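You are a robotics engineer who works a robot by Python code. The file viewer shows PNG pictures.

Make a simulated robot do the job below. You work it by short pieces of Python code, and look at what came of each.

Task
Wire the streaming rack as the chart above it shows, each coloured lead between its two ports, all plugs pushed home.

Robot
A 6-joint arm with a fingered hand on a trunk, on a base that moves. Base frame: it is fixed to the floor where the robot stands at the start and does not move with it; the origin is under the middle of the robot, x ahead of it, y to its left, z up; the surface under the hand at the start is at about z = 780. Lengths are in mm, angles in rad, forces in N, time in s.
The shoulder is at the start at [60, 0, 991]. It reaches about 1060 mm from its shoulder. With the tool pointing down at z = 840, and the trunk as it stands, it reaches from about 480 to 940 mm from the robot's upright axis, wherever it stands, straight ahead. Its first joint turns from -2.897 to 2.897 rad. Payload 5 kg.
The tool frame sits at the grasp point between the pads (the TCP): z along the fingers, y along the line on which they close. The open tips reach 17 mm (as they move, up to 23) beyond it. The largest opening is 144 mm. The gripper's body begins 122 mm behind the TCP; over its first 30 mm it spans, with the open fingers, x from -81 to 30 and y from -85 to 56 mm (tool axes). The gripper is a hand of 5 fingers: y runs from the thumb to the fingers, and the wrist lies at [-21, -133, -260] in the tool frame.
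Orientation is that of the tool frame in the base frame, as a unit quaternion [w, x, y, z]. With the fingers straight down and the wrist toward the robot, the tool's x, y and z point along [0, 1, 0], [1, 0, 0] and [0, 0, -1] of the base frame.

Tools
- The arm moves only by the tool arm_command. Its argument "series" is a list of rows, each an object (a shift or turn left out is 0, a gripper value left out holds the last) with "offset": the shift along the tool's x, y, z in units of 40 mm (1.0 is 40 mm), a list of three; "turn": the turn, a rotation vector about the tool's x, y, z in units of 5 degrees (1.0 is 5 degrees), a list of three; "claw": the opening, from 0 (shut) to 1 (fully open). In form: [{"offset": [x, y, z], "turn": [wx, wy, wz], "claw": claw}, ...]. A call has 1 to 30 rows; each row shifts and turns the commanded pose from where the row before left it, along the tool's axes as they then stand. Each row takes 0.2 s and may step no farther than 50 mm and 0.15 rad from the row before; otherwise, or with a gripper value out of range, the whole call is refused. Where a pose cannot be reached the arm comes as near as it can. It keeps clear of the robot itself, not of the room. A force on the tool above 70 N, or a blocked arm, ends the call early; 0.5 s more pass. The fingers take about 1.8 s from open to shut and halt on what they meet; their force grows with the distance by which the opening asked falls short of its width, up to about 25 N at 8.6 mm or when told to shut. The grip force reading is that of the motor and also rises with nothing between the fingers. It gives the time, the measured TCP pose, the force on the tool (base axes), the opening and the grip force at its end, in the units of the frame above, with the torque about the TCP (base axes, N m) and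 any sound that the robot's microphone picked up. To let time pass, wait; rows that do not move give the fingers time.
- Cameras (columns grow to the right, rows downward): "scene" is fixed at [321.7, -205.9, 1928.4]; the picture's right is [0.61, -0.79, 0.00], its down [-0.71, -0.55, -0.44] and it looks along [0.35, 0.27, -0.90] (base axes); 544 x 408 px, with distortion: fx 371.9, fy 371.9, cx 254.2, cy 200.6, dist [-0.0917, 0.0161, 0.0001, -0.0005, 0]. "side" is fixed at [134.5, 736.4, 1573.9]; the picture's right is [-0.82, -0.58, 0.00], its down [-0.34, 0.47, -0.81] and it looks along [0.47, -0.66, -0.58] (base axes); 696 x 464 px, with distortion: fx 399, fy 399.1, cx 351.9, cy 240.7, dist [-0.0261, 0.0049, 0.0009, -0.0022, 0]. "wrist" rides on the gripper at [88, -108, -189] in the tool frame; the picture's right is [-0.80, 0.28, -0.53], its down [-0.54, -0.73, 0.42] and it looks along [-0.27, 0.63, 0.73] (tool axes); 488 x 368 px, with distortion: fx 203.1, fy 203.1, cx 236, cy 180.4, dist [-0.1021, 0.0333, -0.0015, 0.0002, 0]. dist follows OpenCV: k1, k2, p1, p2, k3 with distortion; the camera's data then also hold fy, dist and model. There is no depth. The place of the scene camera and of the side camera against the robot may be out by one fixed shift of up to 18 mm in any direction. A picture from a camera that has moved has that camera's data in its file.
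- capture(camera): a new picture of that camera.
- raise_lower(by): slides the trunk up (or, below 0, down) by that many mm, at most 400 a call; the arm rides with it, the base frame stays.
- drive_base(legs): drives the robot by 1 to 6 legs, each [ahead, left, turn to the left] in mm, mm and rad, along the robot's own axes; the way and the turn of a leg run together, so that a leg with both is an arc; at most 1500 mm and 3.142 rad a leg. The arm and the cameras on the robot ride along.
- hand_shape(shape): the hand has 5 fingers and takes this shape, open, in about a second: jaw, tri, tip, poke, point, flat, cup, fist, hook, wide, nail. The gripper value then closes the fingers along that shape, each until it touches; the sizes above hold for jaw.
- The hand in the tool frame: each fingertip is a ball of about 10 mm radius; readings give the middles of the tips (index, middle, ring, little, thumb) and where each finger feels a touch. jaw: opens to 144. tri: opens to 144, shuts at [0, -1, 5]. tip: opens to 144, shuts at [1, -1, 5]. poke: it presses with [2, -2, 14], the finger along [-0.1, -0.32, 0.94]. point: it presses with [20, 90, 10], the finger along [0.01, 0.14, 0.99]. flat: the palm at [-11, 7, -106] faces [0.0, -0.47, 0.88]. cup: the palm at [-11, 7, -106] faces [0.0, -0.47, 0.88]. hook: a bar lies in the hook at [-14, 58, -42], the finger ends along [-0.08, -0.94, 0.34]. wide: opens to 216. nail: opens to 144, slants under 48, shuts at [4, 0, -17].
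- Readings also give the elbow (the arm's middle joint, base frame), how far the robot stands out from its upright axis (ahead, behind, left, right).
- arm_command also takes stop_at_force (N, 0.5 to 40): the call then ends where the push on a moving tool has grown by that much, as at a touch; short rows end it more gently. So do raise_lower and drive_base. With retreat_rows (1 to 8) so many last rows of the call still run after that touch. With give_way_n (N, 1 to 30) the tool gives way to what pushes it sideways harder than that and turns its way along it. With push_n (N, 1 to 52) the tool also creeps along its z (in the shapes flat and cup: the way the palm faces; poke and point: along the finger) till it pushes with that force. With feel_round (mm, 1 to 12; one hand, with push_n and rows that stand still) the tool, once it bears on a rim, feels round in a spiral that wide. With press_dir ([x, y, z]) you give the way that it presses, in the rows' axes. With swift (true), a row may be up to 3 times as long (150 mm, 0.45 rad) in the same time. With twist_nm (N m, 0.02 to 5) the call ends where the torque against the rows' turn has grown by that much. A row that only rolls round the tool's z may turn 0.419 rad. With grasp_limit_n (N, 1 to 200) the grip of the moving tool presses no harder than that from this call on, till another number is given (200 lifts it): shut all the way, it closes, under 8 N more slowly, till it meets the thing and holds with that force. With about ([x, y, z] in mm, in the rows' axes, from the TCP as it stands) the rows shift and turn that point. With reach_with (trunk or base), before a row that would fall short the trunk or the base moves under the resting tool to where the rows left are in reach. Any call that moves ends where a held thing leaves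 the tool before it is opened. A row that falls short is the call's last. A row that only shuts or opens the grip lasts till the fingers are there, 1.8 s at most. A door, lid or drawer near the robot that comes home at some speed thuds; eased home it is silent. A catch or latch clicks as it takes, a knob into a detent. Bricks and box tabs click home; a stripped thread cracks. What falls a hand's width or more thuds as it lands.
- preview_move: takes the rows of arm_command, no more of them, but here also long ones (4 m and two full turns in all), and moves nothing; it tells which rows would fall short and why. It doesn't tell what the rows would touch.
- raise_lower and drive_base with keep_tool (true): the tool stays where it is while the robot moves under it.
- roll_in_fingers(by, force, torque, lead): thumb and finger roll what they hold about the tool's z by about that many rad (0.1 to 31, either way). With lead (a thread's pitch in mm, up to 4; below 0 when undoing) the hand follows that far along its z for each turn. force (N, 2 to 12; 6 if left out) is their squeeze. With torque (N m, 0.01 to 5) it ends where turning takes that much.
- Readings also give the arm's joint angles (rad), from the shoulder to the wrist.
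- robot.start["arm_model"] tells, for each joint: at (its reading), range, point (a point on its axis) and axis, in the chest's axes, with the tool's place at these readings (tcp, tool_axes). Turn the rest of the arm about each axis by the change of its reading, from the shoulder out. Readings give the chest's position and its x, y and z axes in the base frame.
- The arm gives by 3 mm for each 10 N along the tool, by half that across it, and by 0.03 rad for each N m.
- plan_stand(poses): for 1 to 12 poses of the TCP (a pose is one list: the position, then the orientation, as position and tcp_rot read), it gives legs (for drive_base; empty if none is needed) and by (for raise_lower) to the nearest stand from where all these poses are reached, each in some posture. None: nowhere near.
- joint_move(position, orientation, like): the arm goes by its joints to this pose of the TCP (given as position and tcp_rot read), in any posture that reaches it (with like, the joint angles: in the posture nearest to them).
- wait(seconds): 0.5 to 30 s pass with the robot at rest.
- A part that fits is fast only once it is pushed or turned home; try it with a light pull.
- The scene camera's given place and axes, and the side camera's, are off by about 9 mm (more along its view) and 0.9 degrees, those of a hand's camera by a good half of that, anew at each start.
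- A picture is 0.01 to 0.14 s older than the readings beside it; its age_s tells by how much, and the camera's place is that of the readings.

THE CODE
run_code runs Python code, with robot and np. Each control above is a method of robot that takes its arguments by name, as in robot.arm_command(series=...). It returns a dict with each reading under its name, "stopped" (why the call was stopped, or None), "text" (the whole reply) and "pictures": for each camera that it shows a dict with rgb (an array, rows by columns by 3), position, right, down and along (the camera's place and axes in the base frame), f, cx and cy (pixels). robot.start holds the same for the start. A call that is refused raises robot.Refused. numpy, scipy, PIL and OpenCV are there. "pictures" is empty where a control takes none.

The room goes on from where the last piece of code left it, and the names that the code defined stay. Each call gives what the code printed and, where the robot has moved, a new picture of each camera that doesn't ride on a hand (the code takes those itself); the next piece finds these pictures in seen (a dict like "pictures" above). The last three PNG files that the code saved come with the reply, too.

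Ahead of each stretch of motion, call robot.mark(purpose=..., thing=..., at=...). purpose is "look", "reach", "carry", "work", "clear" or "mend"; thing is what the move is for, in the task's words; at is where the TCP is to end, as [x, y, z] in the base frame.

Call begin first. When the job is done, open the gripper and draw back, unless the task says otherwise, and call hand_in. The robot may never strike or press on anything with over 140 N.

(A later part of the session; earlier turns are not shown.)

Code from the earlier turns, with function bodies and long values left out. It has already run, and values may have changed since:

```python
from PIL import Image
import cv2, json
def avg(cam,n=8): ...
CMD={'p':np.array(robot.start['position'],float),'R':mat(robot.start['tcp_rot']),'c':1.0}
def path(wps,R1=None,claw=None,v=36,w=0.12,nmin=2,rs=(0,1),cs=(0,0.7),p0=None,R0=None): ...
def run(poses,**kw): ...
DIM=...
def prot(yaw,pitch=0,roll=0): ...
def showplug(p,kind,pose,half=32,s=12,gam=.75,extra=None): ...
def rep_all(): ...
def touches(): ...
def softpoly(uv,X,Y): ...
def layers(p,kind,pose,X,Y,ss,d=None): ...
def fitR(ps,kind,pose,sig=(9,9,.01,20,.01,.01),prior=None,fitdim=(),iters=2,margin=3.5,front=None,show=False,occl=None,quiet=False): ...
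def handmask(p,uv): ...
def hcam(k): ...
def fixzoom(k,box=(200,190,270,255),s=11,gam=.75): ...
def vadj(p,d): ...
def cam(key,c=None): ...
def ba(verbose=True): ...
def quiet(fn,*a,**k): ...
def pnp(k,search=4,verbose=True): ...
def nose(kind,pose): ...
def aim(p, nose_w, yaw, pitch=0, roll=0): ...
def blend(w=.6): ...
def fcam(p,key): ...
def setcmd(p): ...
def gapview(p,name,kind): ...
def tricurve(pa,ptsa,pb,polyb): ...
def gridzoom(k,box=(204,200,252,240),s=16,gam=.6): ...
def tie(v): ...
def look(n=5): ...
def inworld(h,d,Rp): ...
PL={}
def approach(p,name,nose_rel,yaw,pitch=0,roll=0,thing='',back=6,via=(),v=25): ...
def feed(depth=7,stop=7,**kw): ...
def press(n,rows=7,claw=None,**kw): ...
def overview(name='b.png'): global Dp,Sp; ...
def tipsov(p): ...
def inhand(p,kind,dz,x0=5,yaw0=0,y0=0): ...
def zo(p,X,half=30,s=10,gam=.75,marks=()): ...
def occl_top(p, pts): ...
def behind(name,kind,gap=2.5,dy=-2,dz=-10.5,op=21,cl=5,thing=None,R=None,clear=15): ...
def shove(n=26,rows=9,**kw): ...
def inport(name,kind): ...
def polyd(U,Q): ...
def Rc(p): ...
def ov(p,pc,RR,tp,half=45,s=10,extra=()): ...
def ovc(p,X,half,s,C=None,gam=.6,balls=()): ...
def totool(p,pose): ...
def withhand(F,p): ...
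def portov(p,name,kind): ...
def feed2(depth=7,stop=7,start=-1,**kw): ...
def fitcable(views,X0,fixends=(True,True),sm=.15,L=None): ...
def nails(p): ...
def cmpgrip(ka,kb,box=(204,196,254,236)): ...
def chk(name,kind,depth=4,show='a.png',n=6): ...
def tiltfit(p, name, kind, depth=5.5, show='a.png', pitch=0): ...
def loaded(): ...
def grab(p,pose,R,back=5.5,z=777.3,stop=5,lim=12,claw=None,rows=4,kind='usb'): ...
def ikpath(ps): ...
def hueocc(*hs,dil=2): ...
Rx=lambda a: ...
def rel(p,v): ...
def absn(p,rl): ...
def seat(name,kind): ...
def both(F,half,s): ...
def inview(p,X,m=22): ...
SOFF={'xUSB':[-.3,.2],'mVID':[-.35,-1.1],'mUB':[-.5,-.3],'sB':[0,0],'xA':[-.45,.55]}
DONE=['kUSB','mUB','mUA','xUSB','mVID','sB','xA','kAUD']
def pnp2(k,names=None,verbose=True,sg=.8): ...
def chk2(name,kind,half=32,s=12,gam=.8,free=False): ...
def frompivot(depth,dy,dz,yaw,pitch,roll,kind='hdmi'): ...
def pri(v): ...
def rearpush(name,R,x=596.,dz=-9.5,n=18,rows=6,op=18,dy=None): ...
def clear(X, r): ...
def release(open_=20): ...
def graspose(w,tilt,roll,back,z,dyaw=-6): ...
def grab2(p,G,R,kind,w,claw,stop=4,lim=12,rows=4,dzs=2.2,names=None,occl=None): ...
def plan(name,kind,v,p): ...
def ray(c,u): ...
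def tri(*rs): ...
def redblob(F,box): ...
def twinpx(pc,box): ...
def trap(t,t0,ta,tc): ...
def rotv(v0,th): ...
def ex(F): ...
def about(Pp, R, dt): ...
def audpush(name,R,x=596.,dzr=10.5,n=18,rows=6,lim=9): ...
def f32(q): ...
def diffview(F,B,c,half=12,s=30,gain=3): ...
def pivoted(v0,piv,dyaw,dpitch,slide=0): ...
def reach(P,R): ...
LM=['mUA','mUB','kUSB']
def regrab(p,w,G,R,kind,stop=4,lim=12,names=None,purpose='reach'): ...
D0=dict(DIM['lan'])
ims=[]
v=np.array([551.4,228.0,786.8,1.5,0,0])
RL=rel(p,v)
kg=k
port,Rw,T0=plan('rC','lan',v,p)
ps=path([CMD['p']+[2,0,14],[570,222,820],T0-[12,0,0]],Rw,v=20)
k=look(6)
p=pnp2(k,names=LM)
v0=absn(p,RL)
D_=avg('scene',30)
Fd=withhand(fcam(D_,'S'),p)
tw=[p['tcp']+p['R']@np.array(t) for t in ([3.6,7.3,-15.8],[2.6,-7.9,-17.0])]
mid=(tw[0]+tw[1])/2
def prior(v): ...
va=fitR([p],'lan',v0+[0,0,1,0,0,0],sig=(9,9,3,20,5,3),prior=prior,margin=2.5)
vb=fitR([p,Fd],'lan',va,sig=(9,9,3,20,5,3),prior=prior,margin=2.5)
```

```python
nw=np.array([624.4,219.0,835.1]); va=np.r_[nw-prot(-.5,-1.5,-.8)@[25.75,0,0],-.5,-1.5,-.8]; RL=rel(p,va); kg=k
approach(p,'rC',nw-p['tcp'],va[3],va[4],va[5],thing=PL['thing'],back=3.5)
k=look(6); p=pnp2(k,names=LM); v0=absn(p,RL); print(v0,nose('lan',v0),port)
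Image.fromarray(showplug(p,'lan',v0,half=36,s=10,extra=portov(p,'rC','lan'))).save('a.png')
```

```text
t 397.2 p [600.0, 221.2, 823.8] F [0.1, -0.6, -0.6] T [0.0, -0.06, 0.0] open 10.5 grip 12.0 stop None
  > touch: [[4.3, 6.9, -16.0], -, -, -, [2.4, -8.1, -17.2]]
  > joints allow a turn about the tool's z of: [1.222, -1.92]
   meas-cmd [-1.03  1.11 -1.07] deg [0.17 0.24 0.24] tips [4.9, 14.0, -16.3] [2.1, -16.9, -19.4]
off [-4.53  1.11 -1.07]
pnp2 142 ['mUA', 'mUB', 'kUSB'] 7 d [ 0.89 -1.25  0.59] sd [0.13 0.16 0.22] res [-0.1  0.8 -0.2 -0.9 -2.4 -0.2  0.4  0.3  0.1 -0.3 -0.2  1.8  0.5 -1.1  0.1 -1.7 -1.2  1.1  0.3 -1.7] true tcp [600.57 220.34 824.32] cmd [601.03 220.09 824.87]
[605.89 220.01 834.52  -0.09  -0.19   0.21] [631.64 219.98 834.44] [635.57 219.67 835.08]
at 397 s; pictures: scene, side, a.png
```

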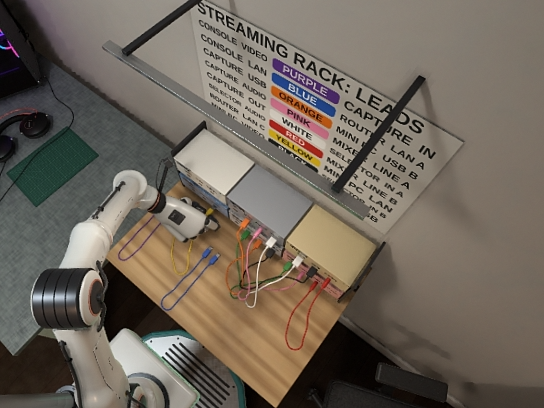

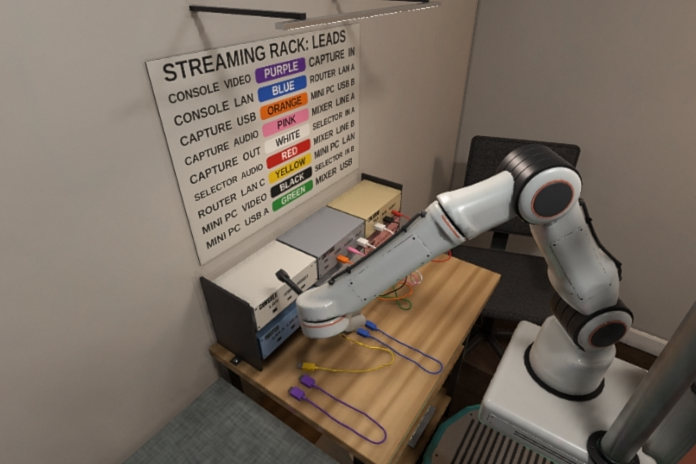

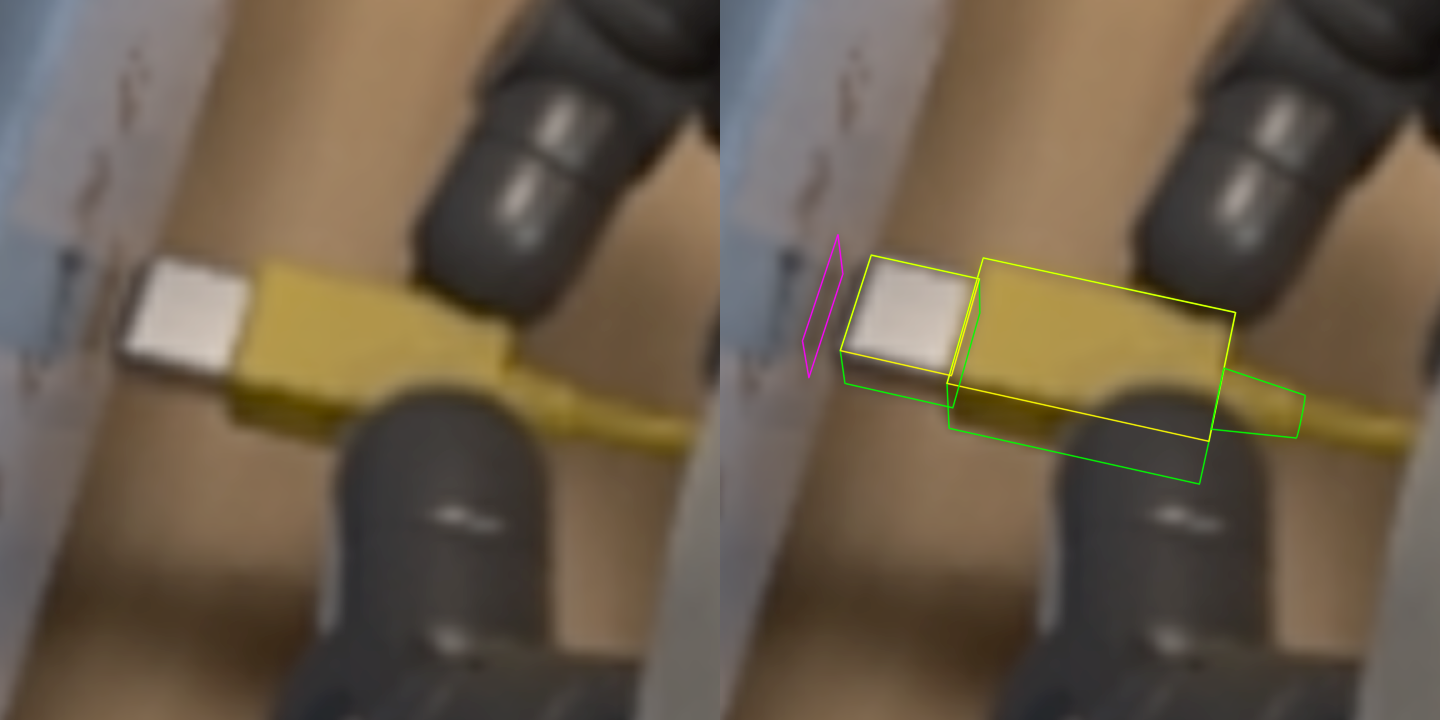

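```python
PL['T0']=PL['T0']+[0,-.2,.4]
r=feed2(9,5); print([l for l in r['text'].split('\n') if 'heard' in l])
k=look(6); p=pnp2(k,names=LM); v0=absn(p,RL); print(nose('lan',v0)); cmpgrip(kg,k,box=(200,190,260,236))
```

```text
t 399.2 p [610.0, 220.8, 824.8] F [-2.1, -0.3, 0.3] T [-0.01, -0.04, -0.03] open 10.5 grip 11.8 stop stopped in row 6: the force on the tool changed by as much as was asked; the commanded pose now lies on the row's line, as far along as the tool got
  > touch: [[3.1, 6.6, -15.2], -, -, -, [2.7, -8.4, -16.8]]
  > joints allow a turn about the tool's z of: [1.222, -1.92]
  > stopped in row 6: the force on the tool changed by as much as was asked; the commanded pose now lies on the row's line, as far along as the tool got
   meas-cmd [-3.53  0.91 -0.47] deg [0.3  0.02 0.15] tips [4.1, 14.3, -15.9] [2.1, -16.9, -19.4]
touch world [[604.6, 213.5, 839.0], None, None, None, [604.8, 228.4, 841.4]]
depth [ 5.47  0.91 -0.47]
[]
pnp2 143 ['mUA', 'mUB', 'kUSB'] 4 d [ 0.62 -0.05 -0.16] sd [0.13 0.12 0.2 ] res [-0.3  1.2 -0.1 -0.7 -1.9  0.1  0.2  0.8  0.3 -1.1  0.1  0.2 -0.3 -0.5] true tcp [610.67 219.77 825.54] cmd [613.53 219.89 825.27]
[641.73 219.43 835.7 ]
at 399 s; pictures: scene, side, c.png
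```

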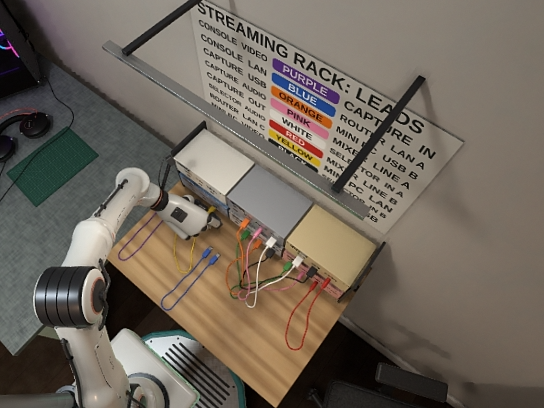

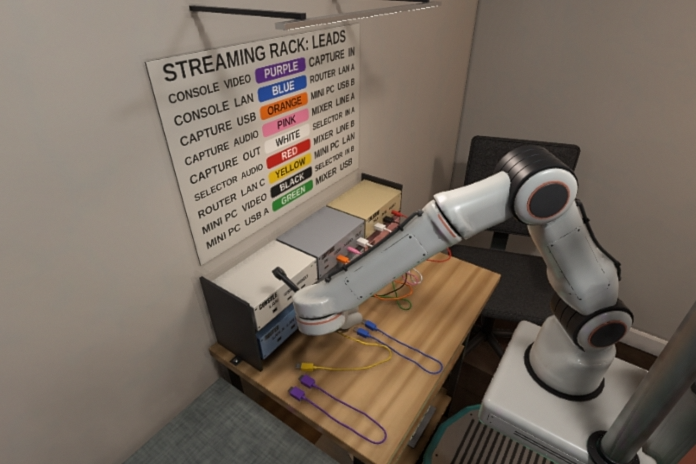

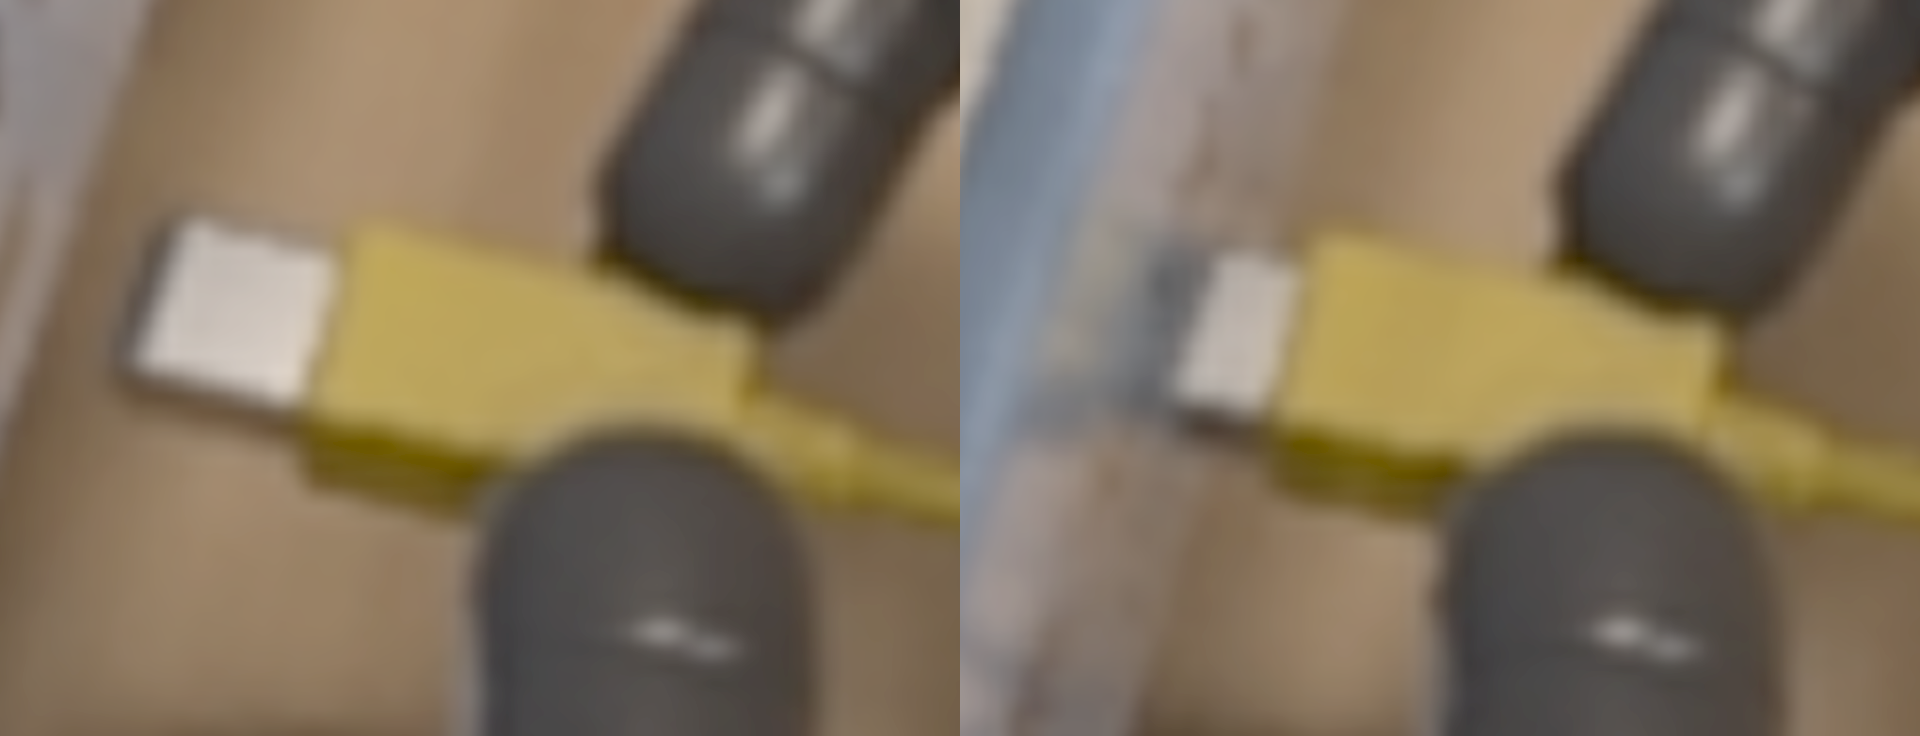

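```python
def home(p,dist=11,lim=17,stop=18,names=None):
    setcmd(p); P0=CMD['p'].copy(); Rw=CMD['R'].copy()
    robot.mark(purpose='work',thing=PL['thing'],at=[float(x) for x in P0+[dist-4,0,0]])
    r=run([(P0+[.5,0,0],Rw,0.)]+[(P0+[d,0,0],Rw,None) for d in np.arange(2,dist+.1,1.5)],grasp_limit_n=lim,stop_at_force=stop); touches()
    k=look(6); q=pnp2(k,names=names); cmpgrip(kg,k,box=(200,190,260,236)); return k,q,r
k,p,r=home(p,11,names=LM)
```

```text
t 401.1 p [616.3, 220.1, 825.5] F [-10.8, 1.4, 0.2] T [-0.01, -0.16, 0.0] open 10.2 grip 17.5 stop None
  > touch: [[3.9, 7.3, -14.2], -, -, -, [2.1, -7.0, -16.3]]
  > joints allow a turn about the tool's z of: [1.222, -1.92]
  > heard: snap
   meas-cmd [-5.37  0.33 -0.04] deg [-0.16 -0.06 -0.37] tips [4.1, 14.3, -15.9] [2.2, -16.0, -19.2]
touch world [[612.0, 212.2, 839.2], None, None, None, [610.8, 226.5, 841.2]]
pnp2 144 ['mUA', 'mUB', 'kUSB'] 4 d [0.65 0.73 1.16] sd [0.13 0.12 0.22] res [-0.1  0.5  0.3 -1.2 -1.9 -0.2  0.3  0.3  0.3 -1.3  0.1  0.5 -1.1  0.4] true tcp [617.62 219.4  826.12] cmd [621.67 219.77 825.54]
at 401 s; pictures: scene, side, c.png
```

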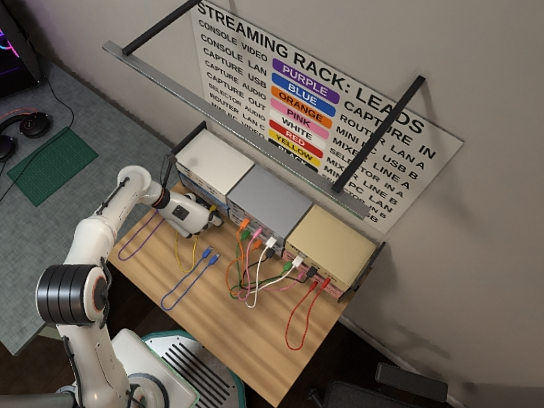

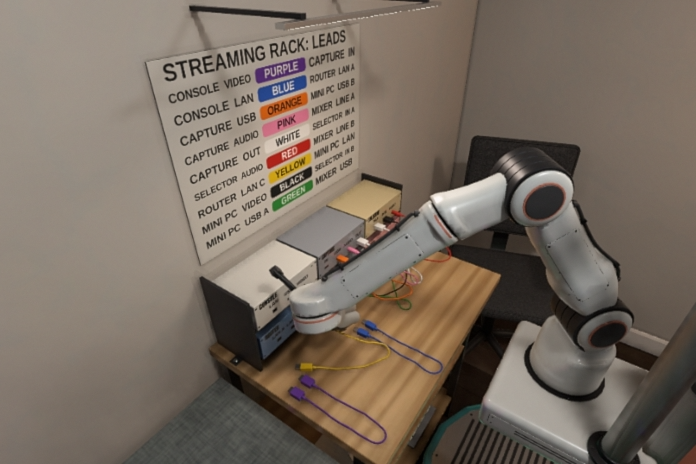

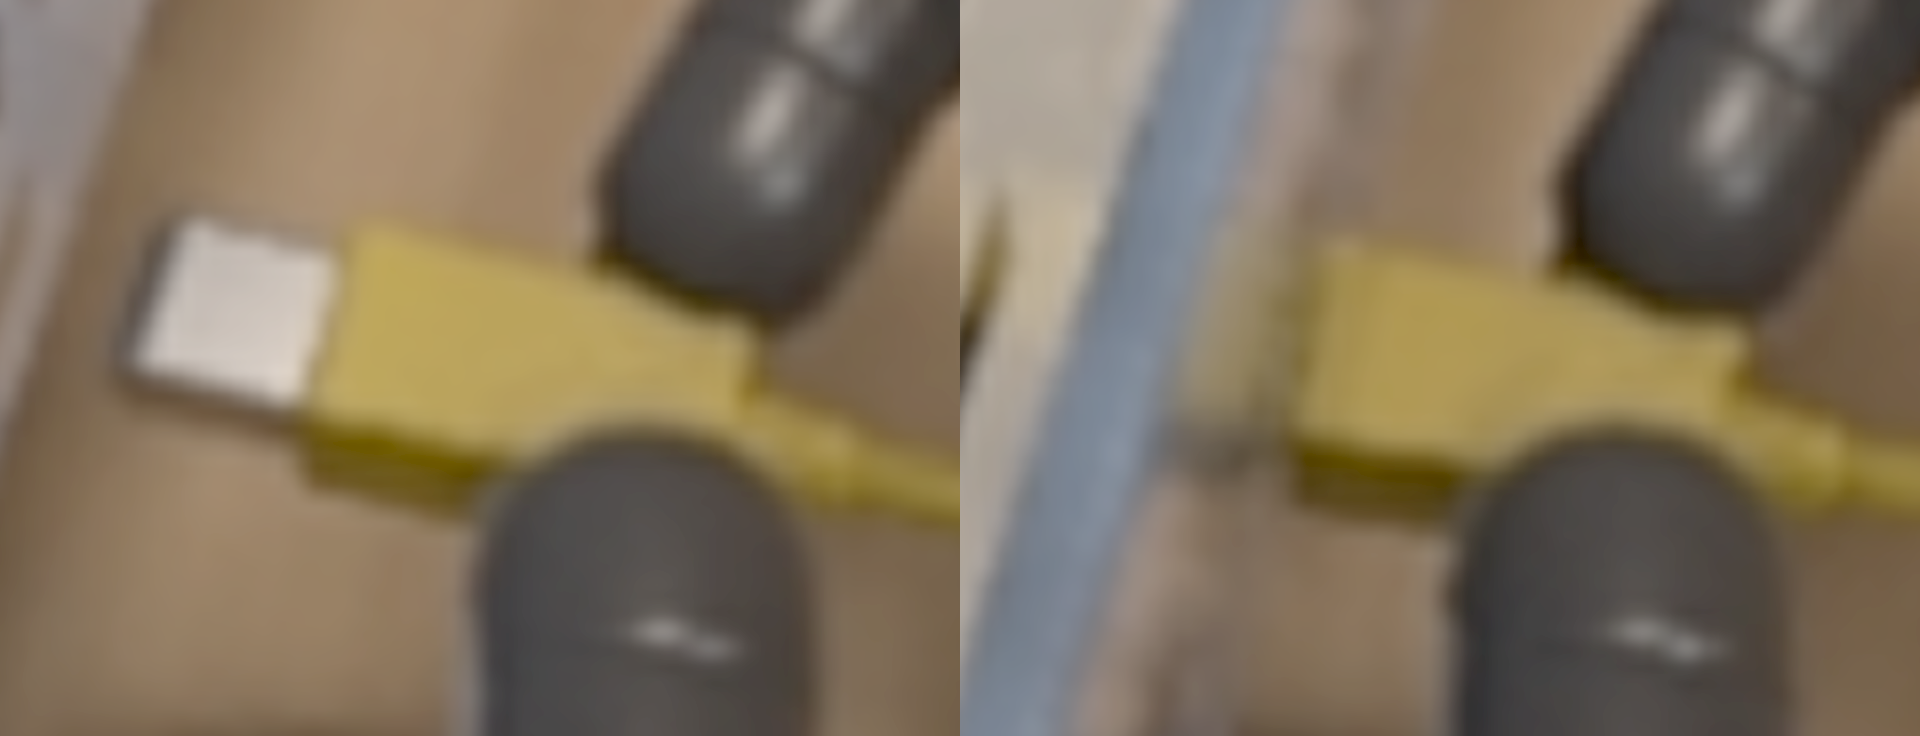

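```python
DONE.append('rC'); SOFF['rC']=[-.4,0]
overview()
Image.fromarray(cv2.resize(p['rgb'],None,fx=2.5,fy=2.5,interpolation=cv2.INTER_CUBIC)).save('c.png')
wy2=fitR([p],'lan',[534.5,298,786,0,0,0]); Image.fromarray(showplug(p,'lan',wy2,half=32,s=10)).save('a.png')
```

```text
lan pose [546.89 300.01 786.    15.06  -0.     0.  ] sd [0.07 0.04 0.01 0.15 0.01 0.01] rms 2.00 {}
at 401 s; pictures: b.png, c.png, a.png
```

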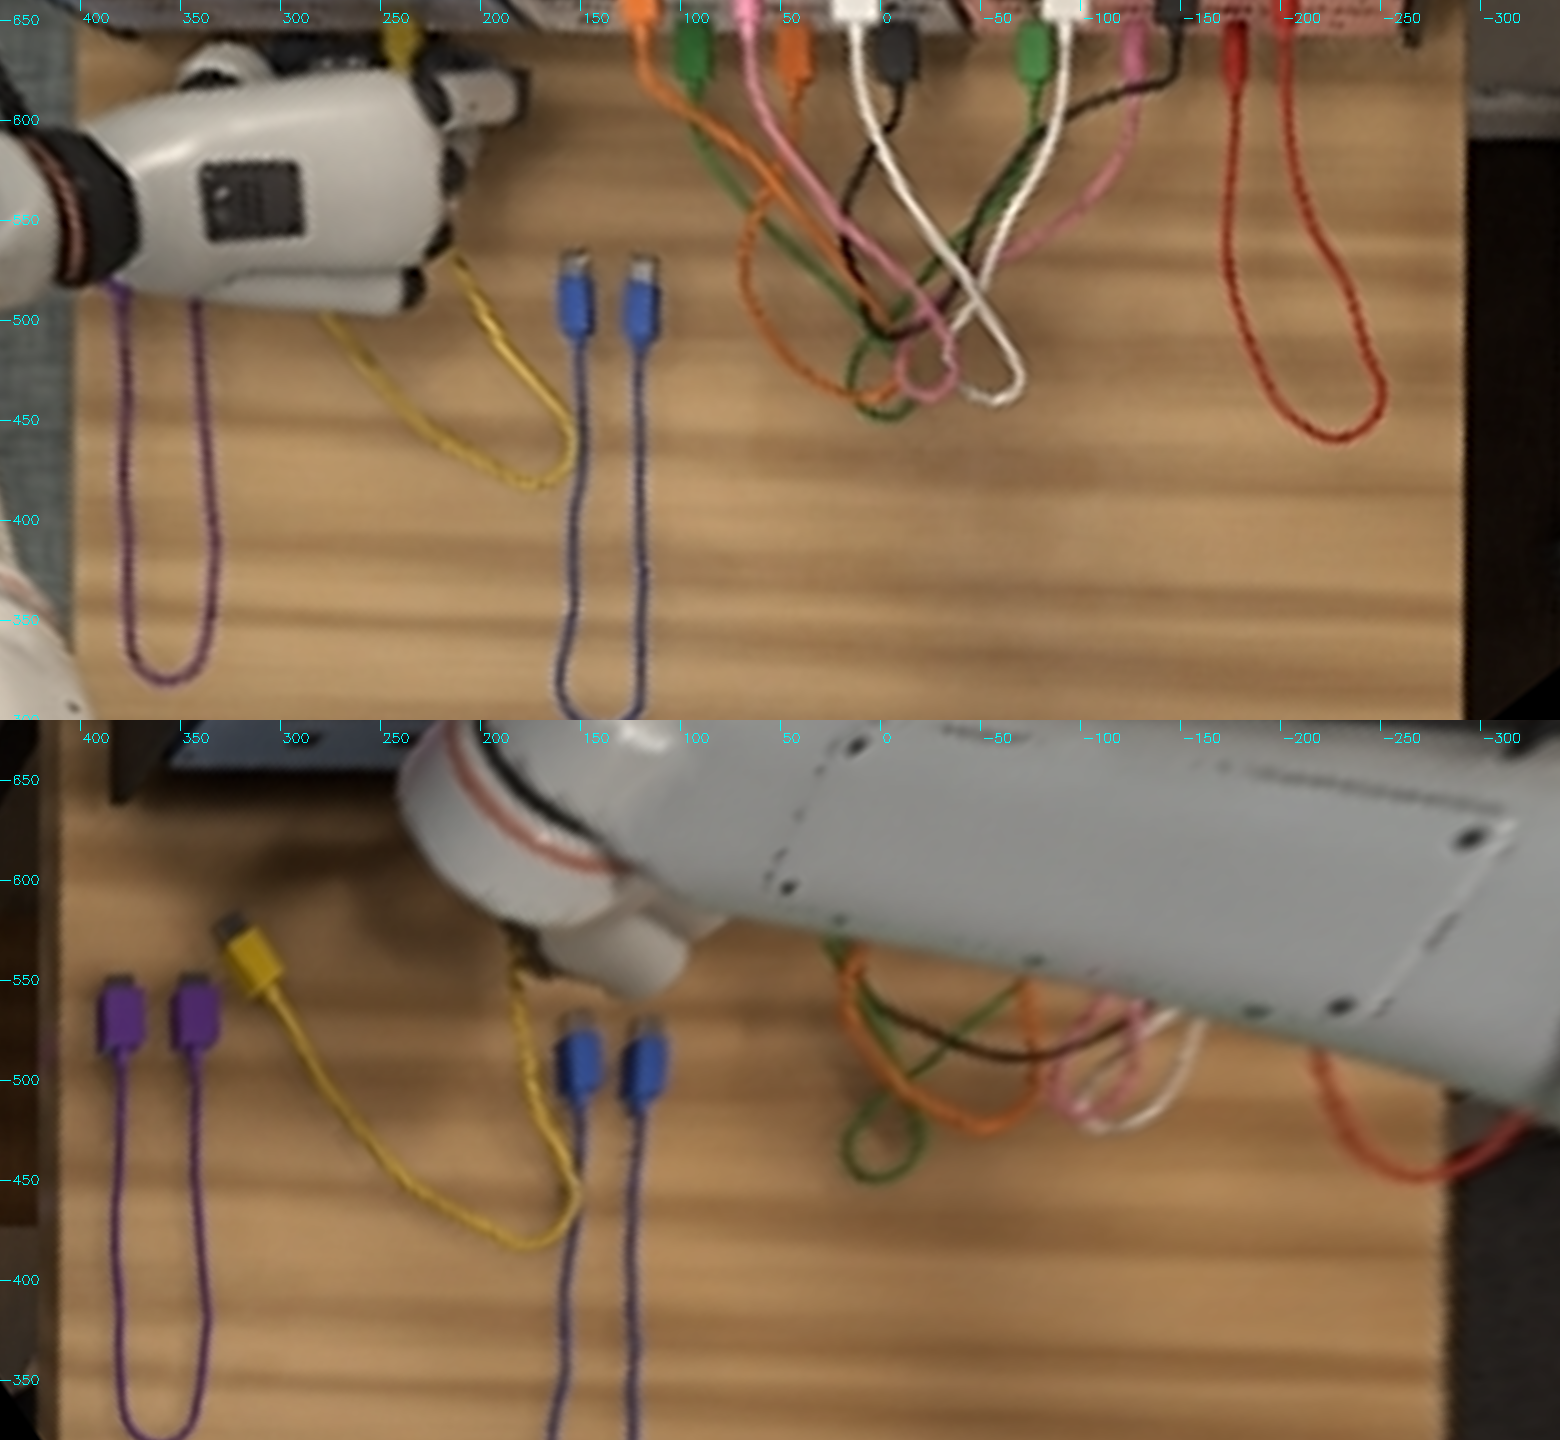

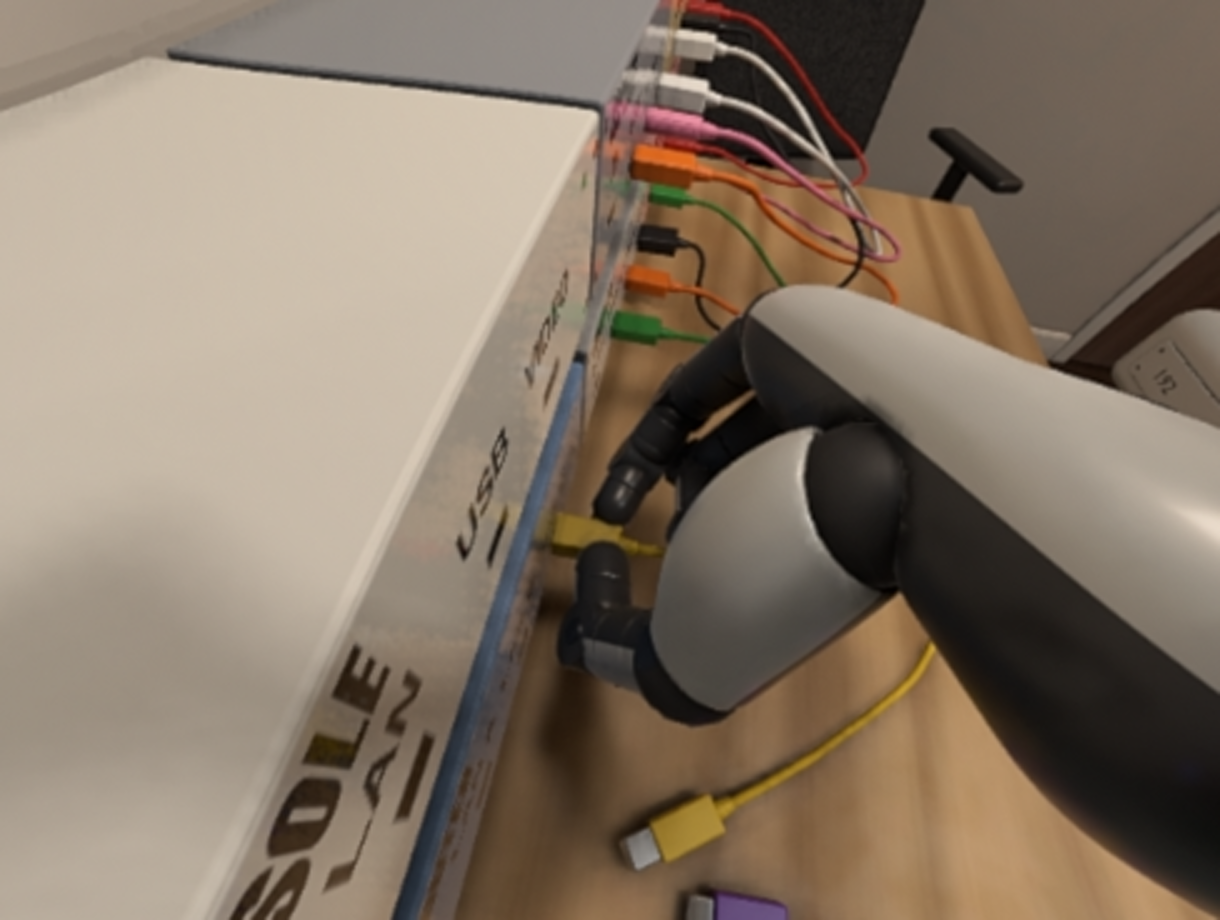

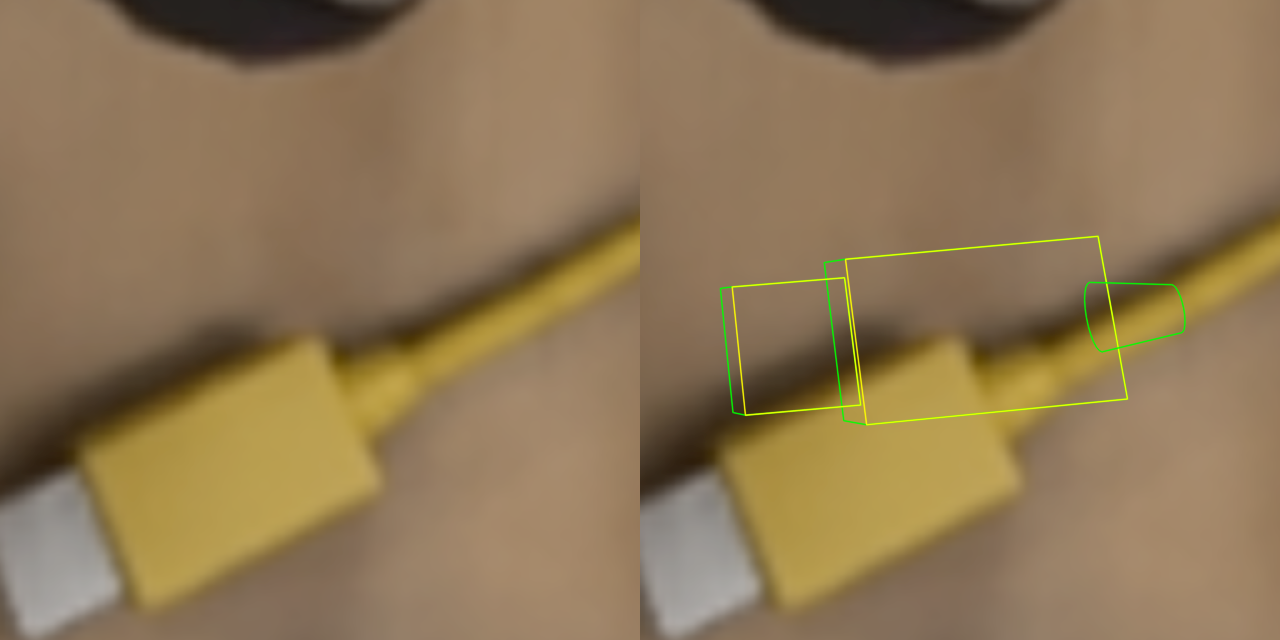

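```python
wy2=fitR([p],'lan',[559,315,786,32,0,0])
w=wy2.copy(); G,R=graspose(w,28,1,5.5,780.6,dyaw=-18); print(G)
ps=release(20); Q=ps[-1][0]; R0=ps[-1][1]
ps1=path([Q+[-10,2,18],[570,270,840],G+[-2,0,24]],R,v=30,p0=Q,R0=R0,rs=(.15,.95))
print(len(ps1),min(clear(a+b@[88,-108,-189],22) for a,b,c in ps1),min(clear(a+b@[-21,-133,-260],60) for a,b,c in ps1))
ikpath(ps+ps1)
robot.mark(purpose='clear',thing=PL['thing'],at=[float(x) for x in ps1[1][0]])
r=run(ps+ps1[:2],grasp_limit_n=12)
PL['thing']='yellow lead, second plug'
robot.mark(purpose='reach',thing=PL['thing'],at=[float(x) for x in G])
r=run(ps1[2:])
LM=['mUA','mUB','kUSB']
k=look(8); p=pnp2(k,names=LM); v=fitR([p],'lan',w)
Image.fromarray(showplug(p,'lan',v,half=36,s=10)).save('a.png')
Image.fromarray(cv2.resize(p['rgb'],None,fx=2.5,fy=2.5,interpolation=cv2.INTER_CUBIC)).save('c.png')
```

```text
lan pose [557.39 314.76 786.    33.48  -0.    -0.  ] sd [0.03 0.02 0.01 0.09 0.01 0.01] rms 1.09 {}
[553.15 311.2  780.6 ]
6 63.31448271059121 126.19131061961559
max err 5.8381093972803466e-12
t 402.5 p [585.8, 236.9, 844.1] F [0.0, -1.1, -0.4] T [0.02, 0.0, -0.01] open 19.1 grip 0.1 stop None
  > joints allow a turn about the tool's z of: [1.222, -1.92]
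   meas-cmd [-0.07  0.83 -1.93] deg [-0.09 -0.4   0.25] tips [3.6, 19.3, -14.9] [1.9, -20.8, -18.4]
t 403.8 p [550.1, 312.5, 803.5] F [0.7, 1.0, 0.2] T [-0.02, 0.02, -0.02] open 19.7 grip 0.0 stop None
  > joints allow a turn about the tool's z of: [1.396, -1.571]
   meas-cmd [-1.05  1.3  -1.1 ] deg [ 0.02  0.03 -0.21] tips [3.4, 20.3, -15.5] [1.9, -20.8, -18.4]
pnp2 145 ['mUA', 'mUB'] 11 d [0.44 0.15 0.55] sd [0.17 0.12 0.11] res [-0.9  0.4 -0.9 -1.3  0.3  0.  -0.1  0.2  0.   0.1  0.4  0.6 -0.3 -0.5  0.2  0.3 -0.4 -0.3  0.  -1.   0.   0.4  0.5  0.2 -0.5  0. ] true tcp [552.72 311.89 804.11] cmd [551.15 311.2  804.6 ]
lan pose [557.65 313.93 786.    34.88   0.    -0.  ] sd [0.04 0.05 0.01 0.16 0.01 0.01] rms 1.03 {}
at 404 s; pictures: scene, side, a.png, c.png
```

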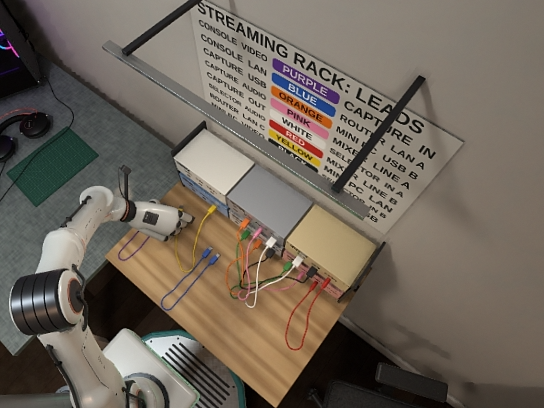

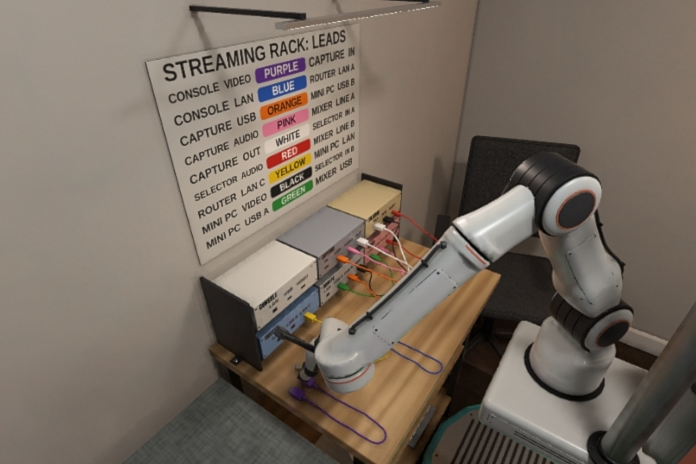

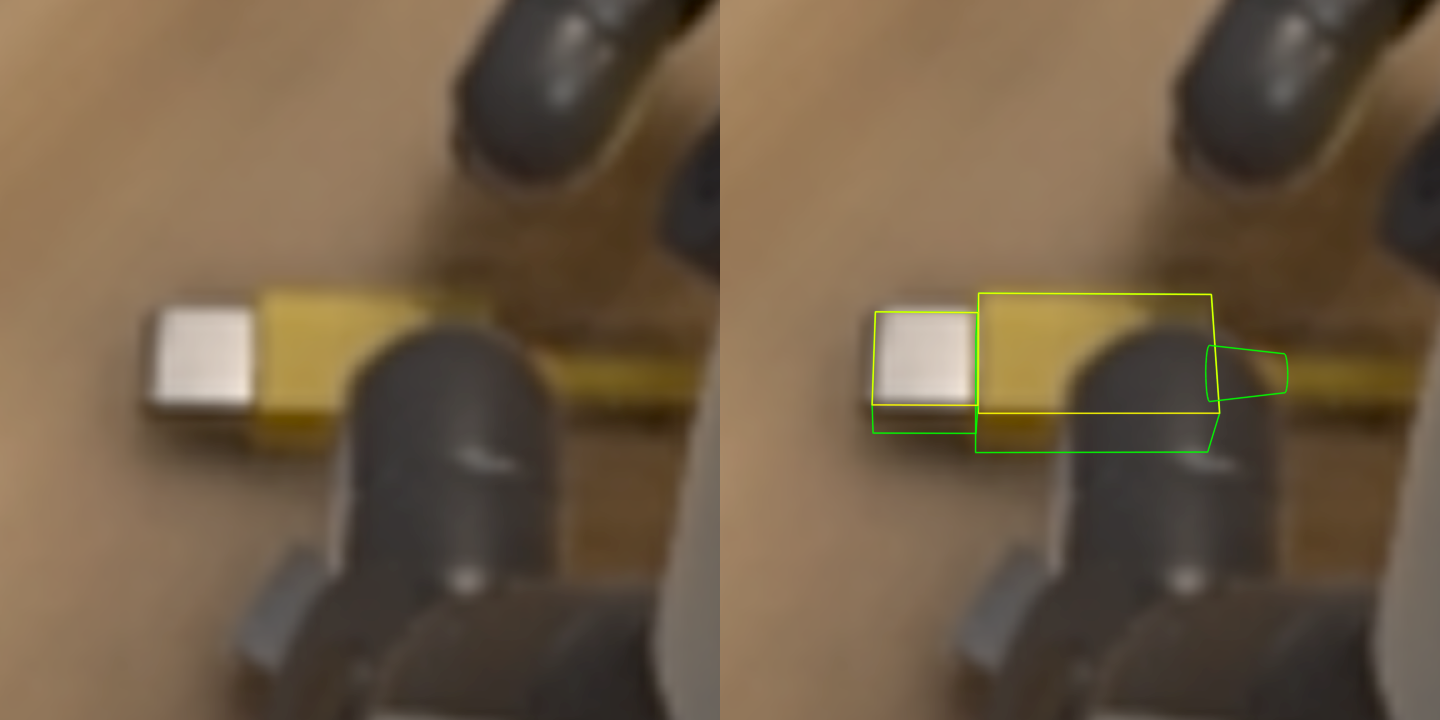

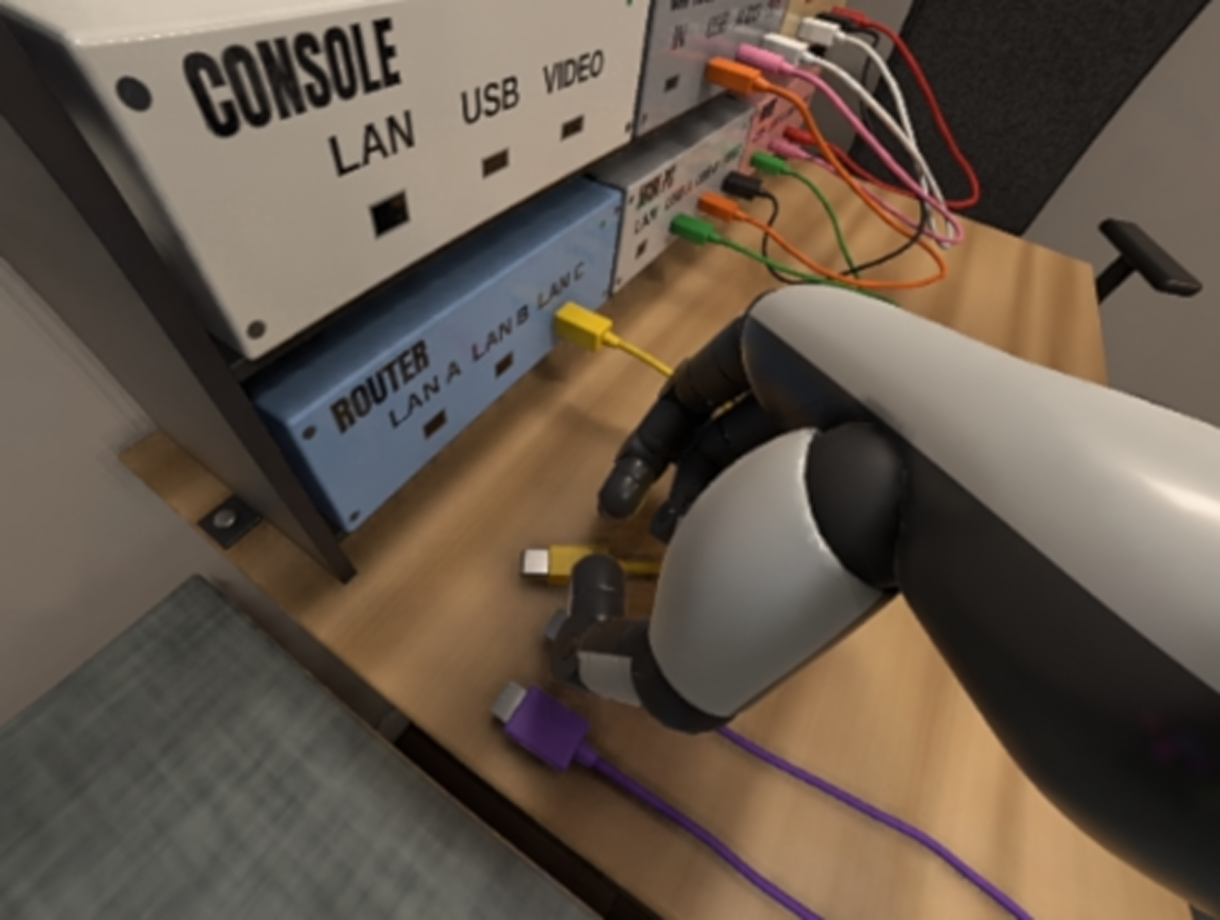

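```python
w=np.array([557.55,314.3,786,34,0,0]); G,R=graspose(w,28,1,4.5,780.5,dyaw=-18); print(G)
out=grab2(p,G,R,'lan',w,18/140,names=LM)
if out: k,p,v=out
```

```text
[554.17 311.26 780.5 ]
t 405.8 p [553.8, 310.1, 784.3] F [-0.5, -0.4, 1.0] T [0.03, 0.03, 0.02] open 18.3 grip 0.1 stop stopped in row 7: the force on the tool changed by as much as was asked; the commanded pose now lies on the row's line, as far along as the tool got
  > touch: [-, -, -, -, [-0.6, -25.5, -9.7]]
  > joints allow a turn about the tool's z of: [1.396, -1.571]
  > stopped in row 7: the force on the tool changed by as much as was asked; the commanded pose now lies on the row's line, as far along as the tool got
   meas-cmd [-0.37 -1.16  3.8 ] deg [0.16 0.24 0.04] tips [3.5, 19.7, -14.0] [2.9, -19.8, -18.1]
touch world [None, None, None, None, [542.0, 333.1, 793.1]]
stopped at [553.8 310.1 784.3]
at 406 s; pictures: scene, side
```

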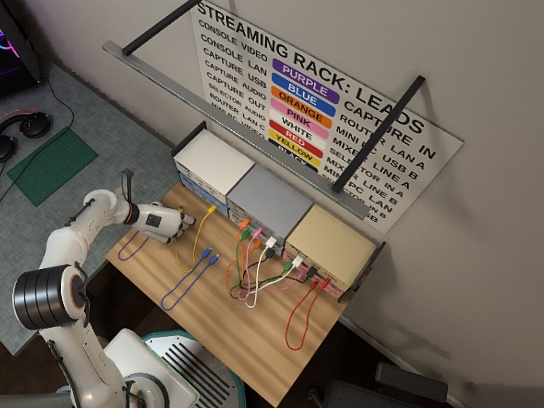

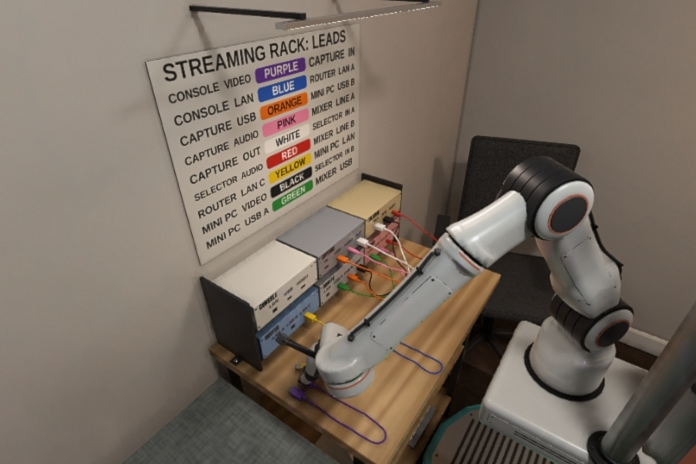

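```python
robot.mark(purpose='mend',thing=PL['thing'],at=[574.,305.,784.])
P0=CMD['p'].copy(); R0=CMD['R'].copy()
r=run([(P0+[1.5,1.5,-1.0],R0,0.)]+[(P0+[1.5,1.5,-1.0],R0,0.)]*3,grasp_limit_n=9); touches()
k=look(6); p=pnp2(k,names=LM); v=fitR([p],'lan',w); print('tcp in plug',prot(v[3]).T@(p['tcp']-v[:3]))
Image.fromarray(showplug(p,'lan',v,half=32,s=12)).save('a.png')
```

```text
t 407.1 p [554.3, 311.6, 783.5] F [-0.6, 0.2, 1.0] T [0.02, 0.03, -0.02] open 8.1 grip 3.5 stop None
  > mean force: [-0.19, -0.17, 1.72]
  > touch: [[-1.6, 7.4, -7.3], -, -, -, [1.5, -11.6, -8.1]]
  > joints allow a turn about the tool's z of: [1.396, -1.571]
   meas-cmd [-1.   0.   0.2] deg [-0.08 -0.01 -0.14] tips [4.6, 14.2, -14.8] [4.1, -16.8, -18.1]
touch world [[551.7, 303.1, 789.1], None, None, None, [548.8, 322.0, 791.6]]
pnp2 146 ['mUA', 'mUB'] 12 d [1.37 0.44 0.78] sd [0.19 0.15 0.14] res [-1.   0.5 -0.7 -1.   0.3 -0.2 -0.1 -0.1 -0.1  0.2 -0.1 -0.  -0.8  0.7  2.5 -0.3 -0.5  0.  -0.2 -0.5  0.1  0.3  0.   0.2 -0.5  0.2  2.8 -1. ] true tcp [555.8  311.95 784.11] cmd [555.3 311.6 783.3]
lan pose [558.81 313.68 786.    26.11   0.     0.  ] sd [0.05 0.05 0.01 0.2  0.01 0.01] rms 1.11 {}
tcp in plug [-3.47 -0.23 -1.9 ]
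at 407 s; pictures: scene, side, a.png
```

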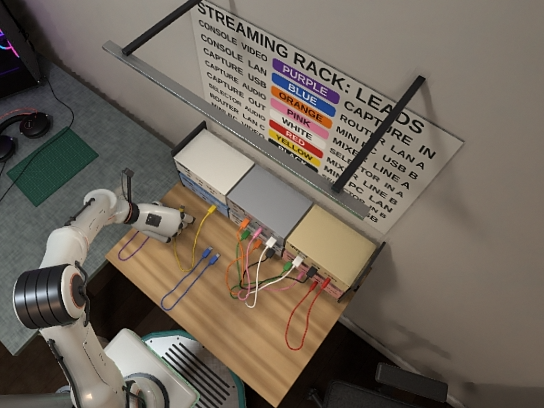

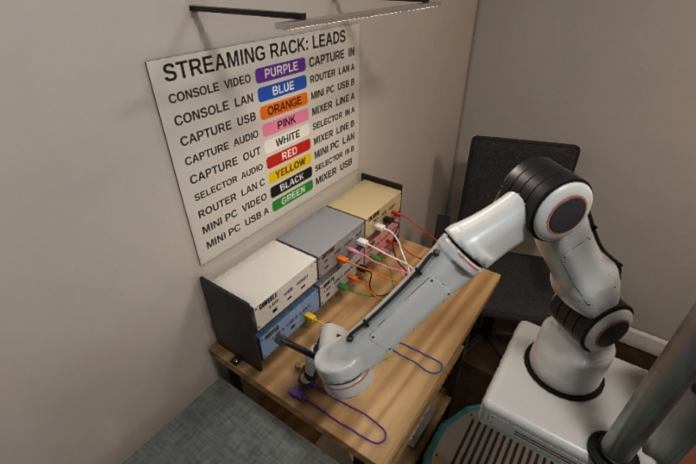

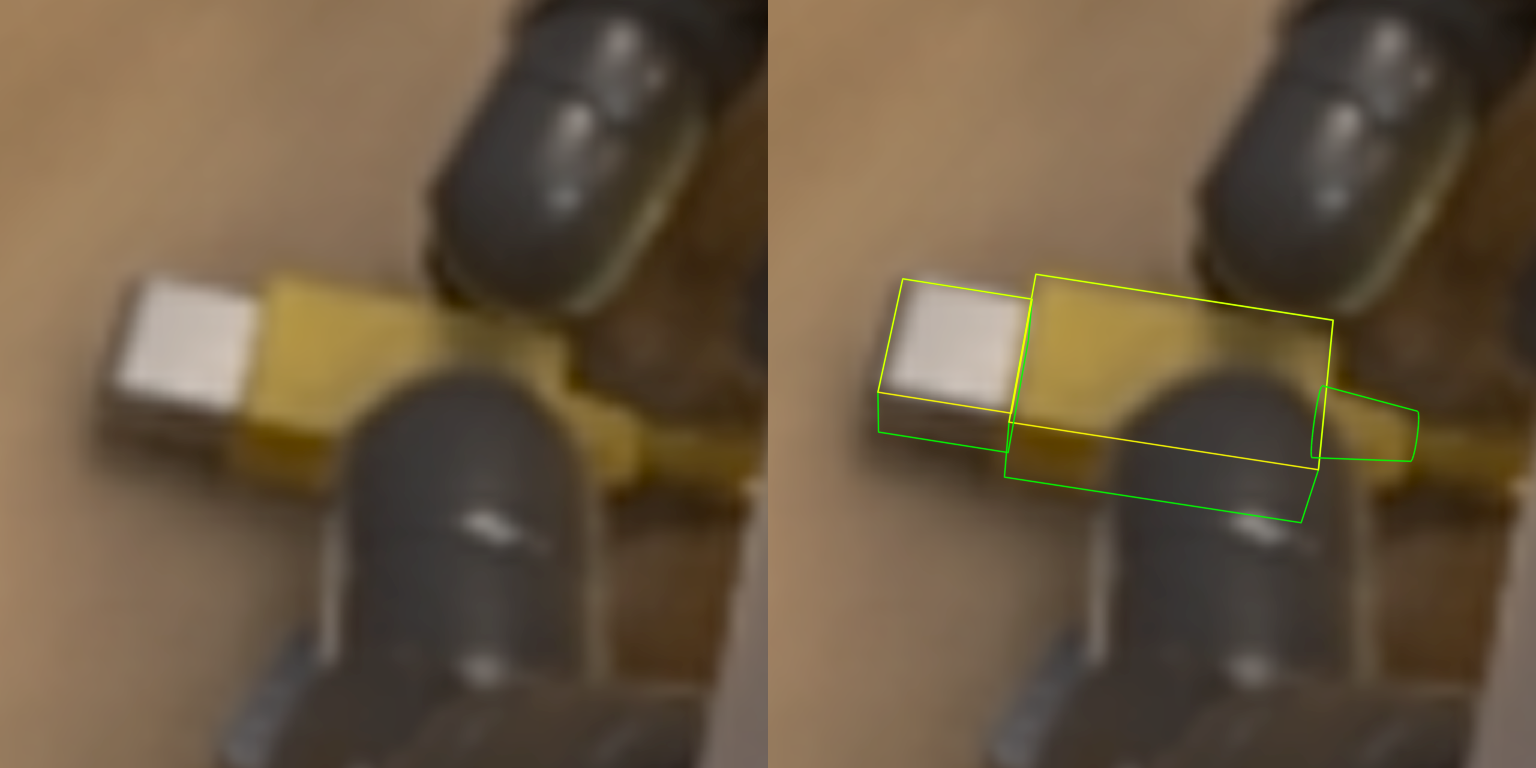

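```python
RL=rel(p,v); setcmd(p); P0=CMD['p'].copy()
Gd=np.array([578,303,784.3]); Rd=prot(-16)@CMD['R']
robot.mark(purpose='mend',thing=PL['thing'],at=[float(x) for x in Gd])
r=run(path([P0+[5,-1,1.0],P0+[14,-5,1.0],Gd],Rd,v=8,rs=(0,.9))+[(Gd,Rd,18/140)]); touches()
k=look(6); p=pnp2(k,names=LM); v0=absn(p,RL); w=fitR([p],'lan',[v0[0],v0[1],787,v0[3],0,0])
Image.fromarray(showplug(p,'lan',w,half=32,s=12)).save('a.png')
Image.fromarray(cv2.resize(p['rgb'],None,fx=2.5,fy=2.5,interpolation=cv2.INTER_CUBIC)).save('c.png')
```

```text
t 409.2 p [578.4, 303.9, 784.2] F [0.0, -0.4, -0.8] T [0.02, 0.02, -0.04] open 18.4 grip 0.1 stop None
  > joints allow a turn about the tool's z of: [1.047, -1.92]
   meas-cmd [ 0.4  0.9 -0.1] deg [ 0.06 -0.06  0.18] tips [4.3, 20.0, -15.9] [3.0, -21.2, -17.5]
pnp2 147 ['mUA'] 11 d [ 0.83 -0.73  0.62] sd [0.14 0.16 0.13] res [-0.7  0.4 -0.5 -0.1 -0.7 -0.1 -0.2  0.2  0.5  0.5  0.  -0.6  2.2 -0.7 -0.2 -0.9 -0.4 -0.6  0.6  0.2  0.3  0.1 -0.5  0.2] true tcp [578.44 302.9  783.96] cmd [578.  303.  784.3]
lan pose [585.77 307.9  787.    24.83   0.     0.  ] sd [0.04 0.04 0.01 0.13 0.01 0.01] rms 1.44 {}
at 409 s; pictures: scene, side, a.png, c.png
```

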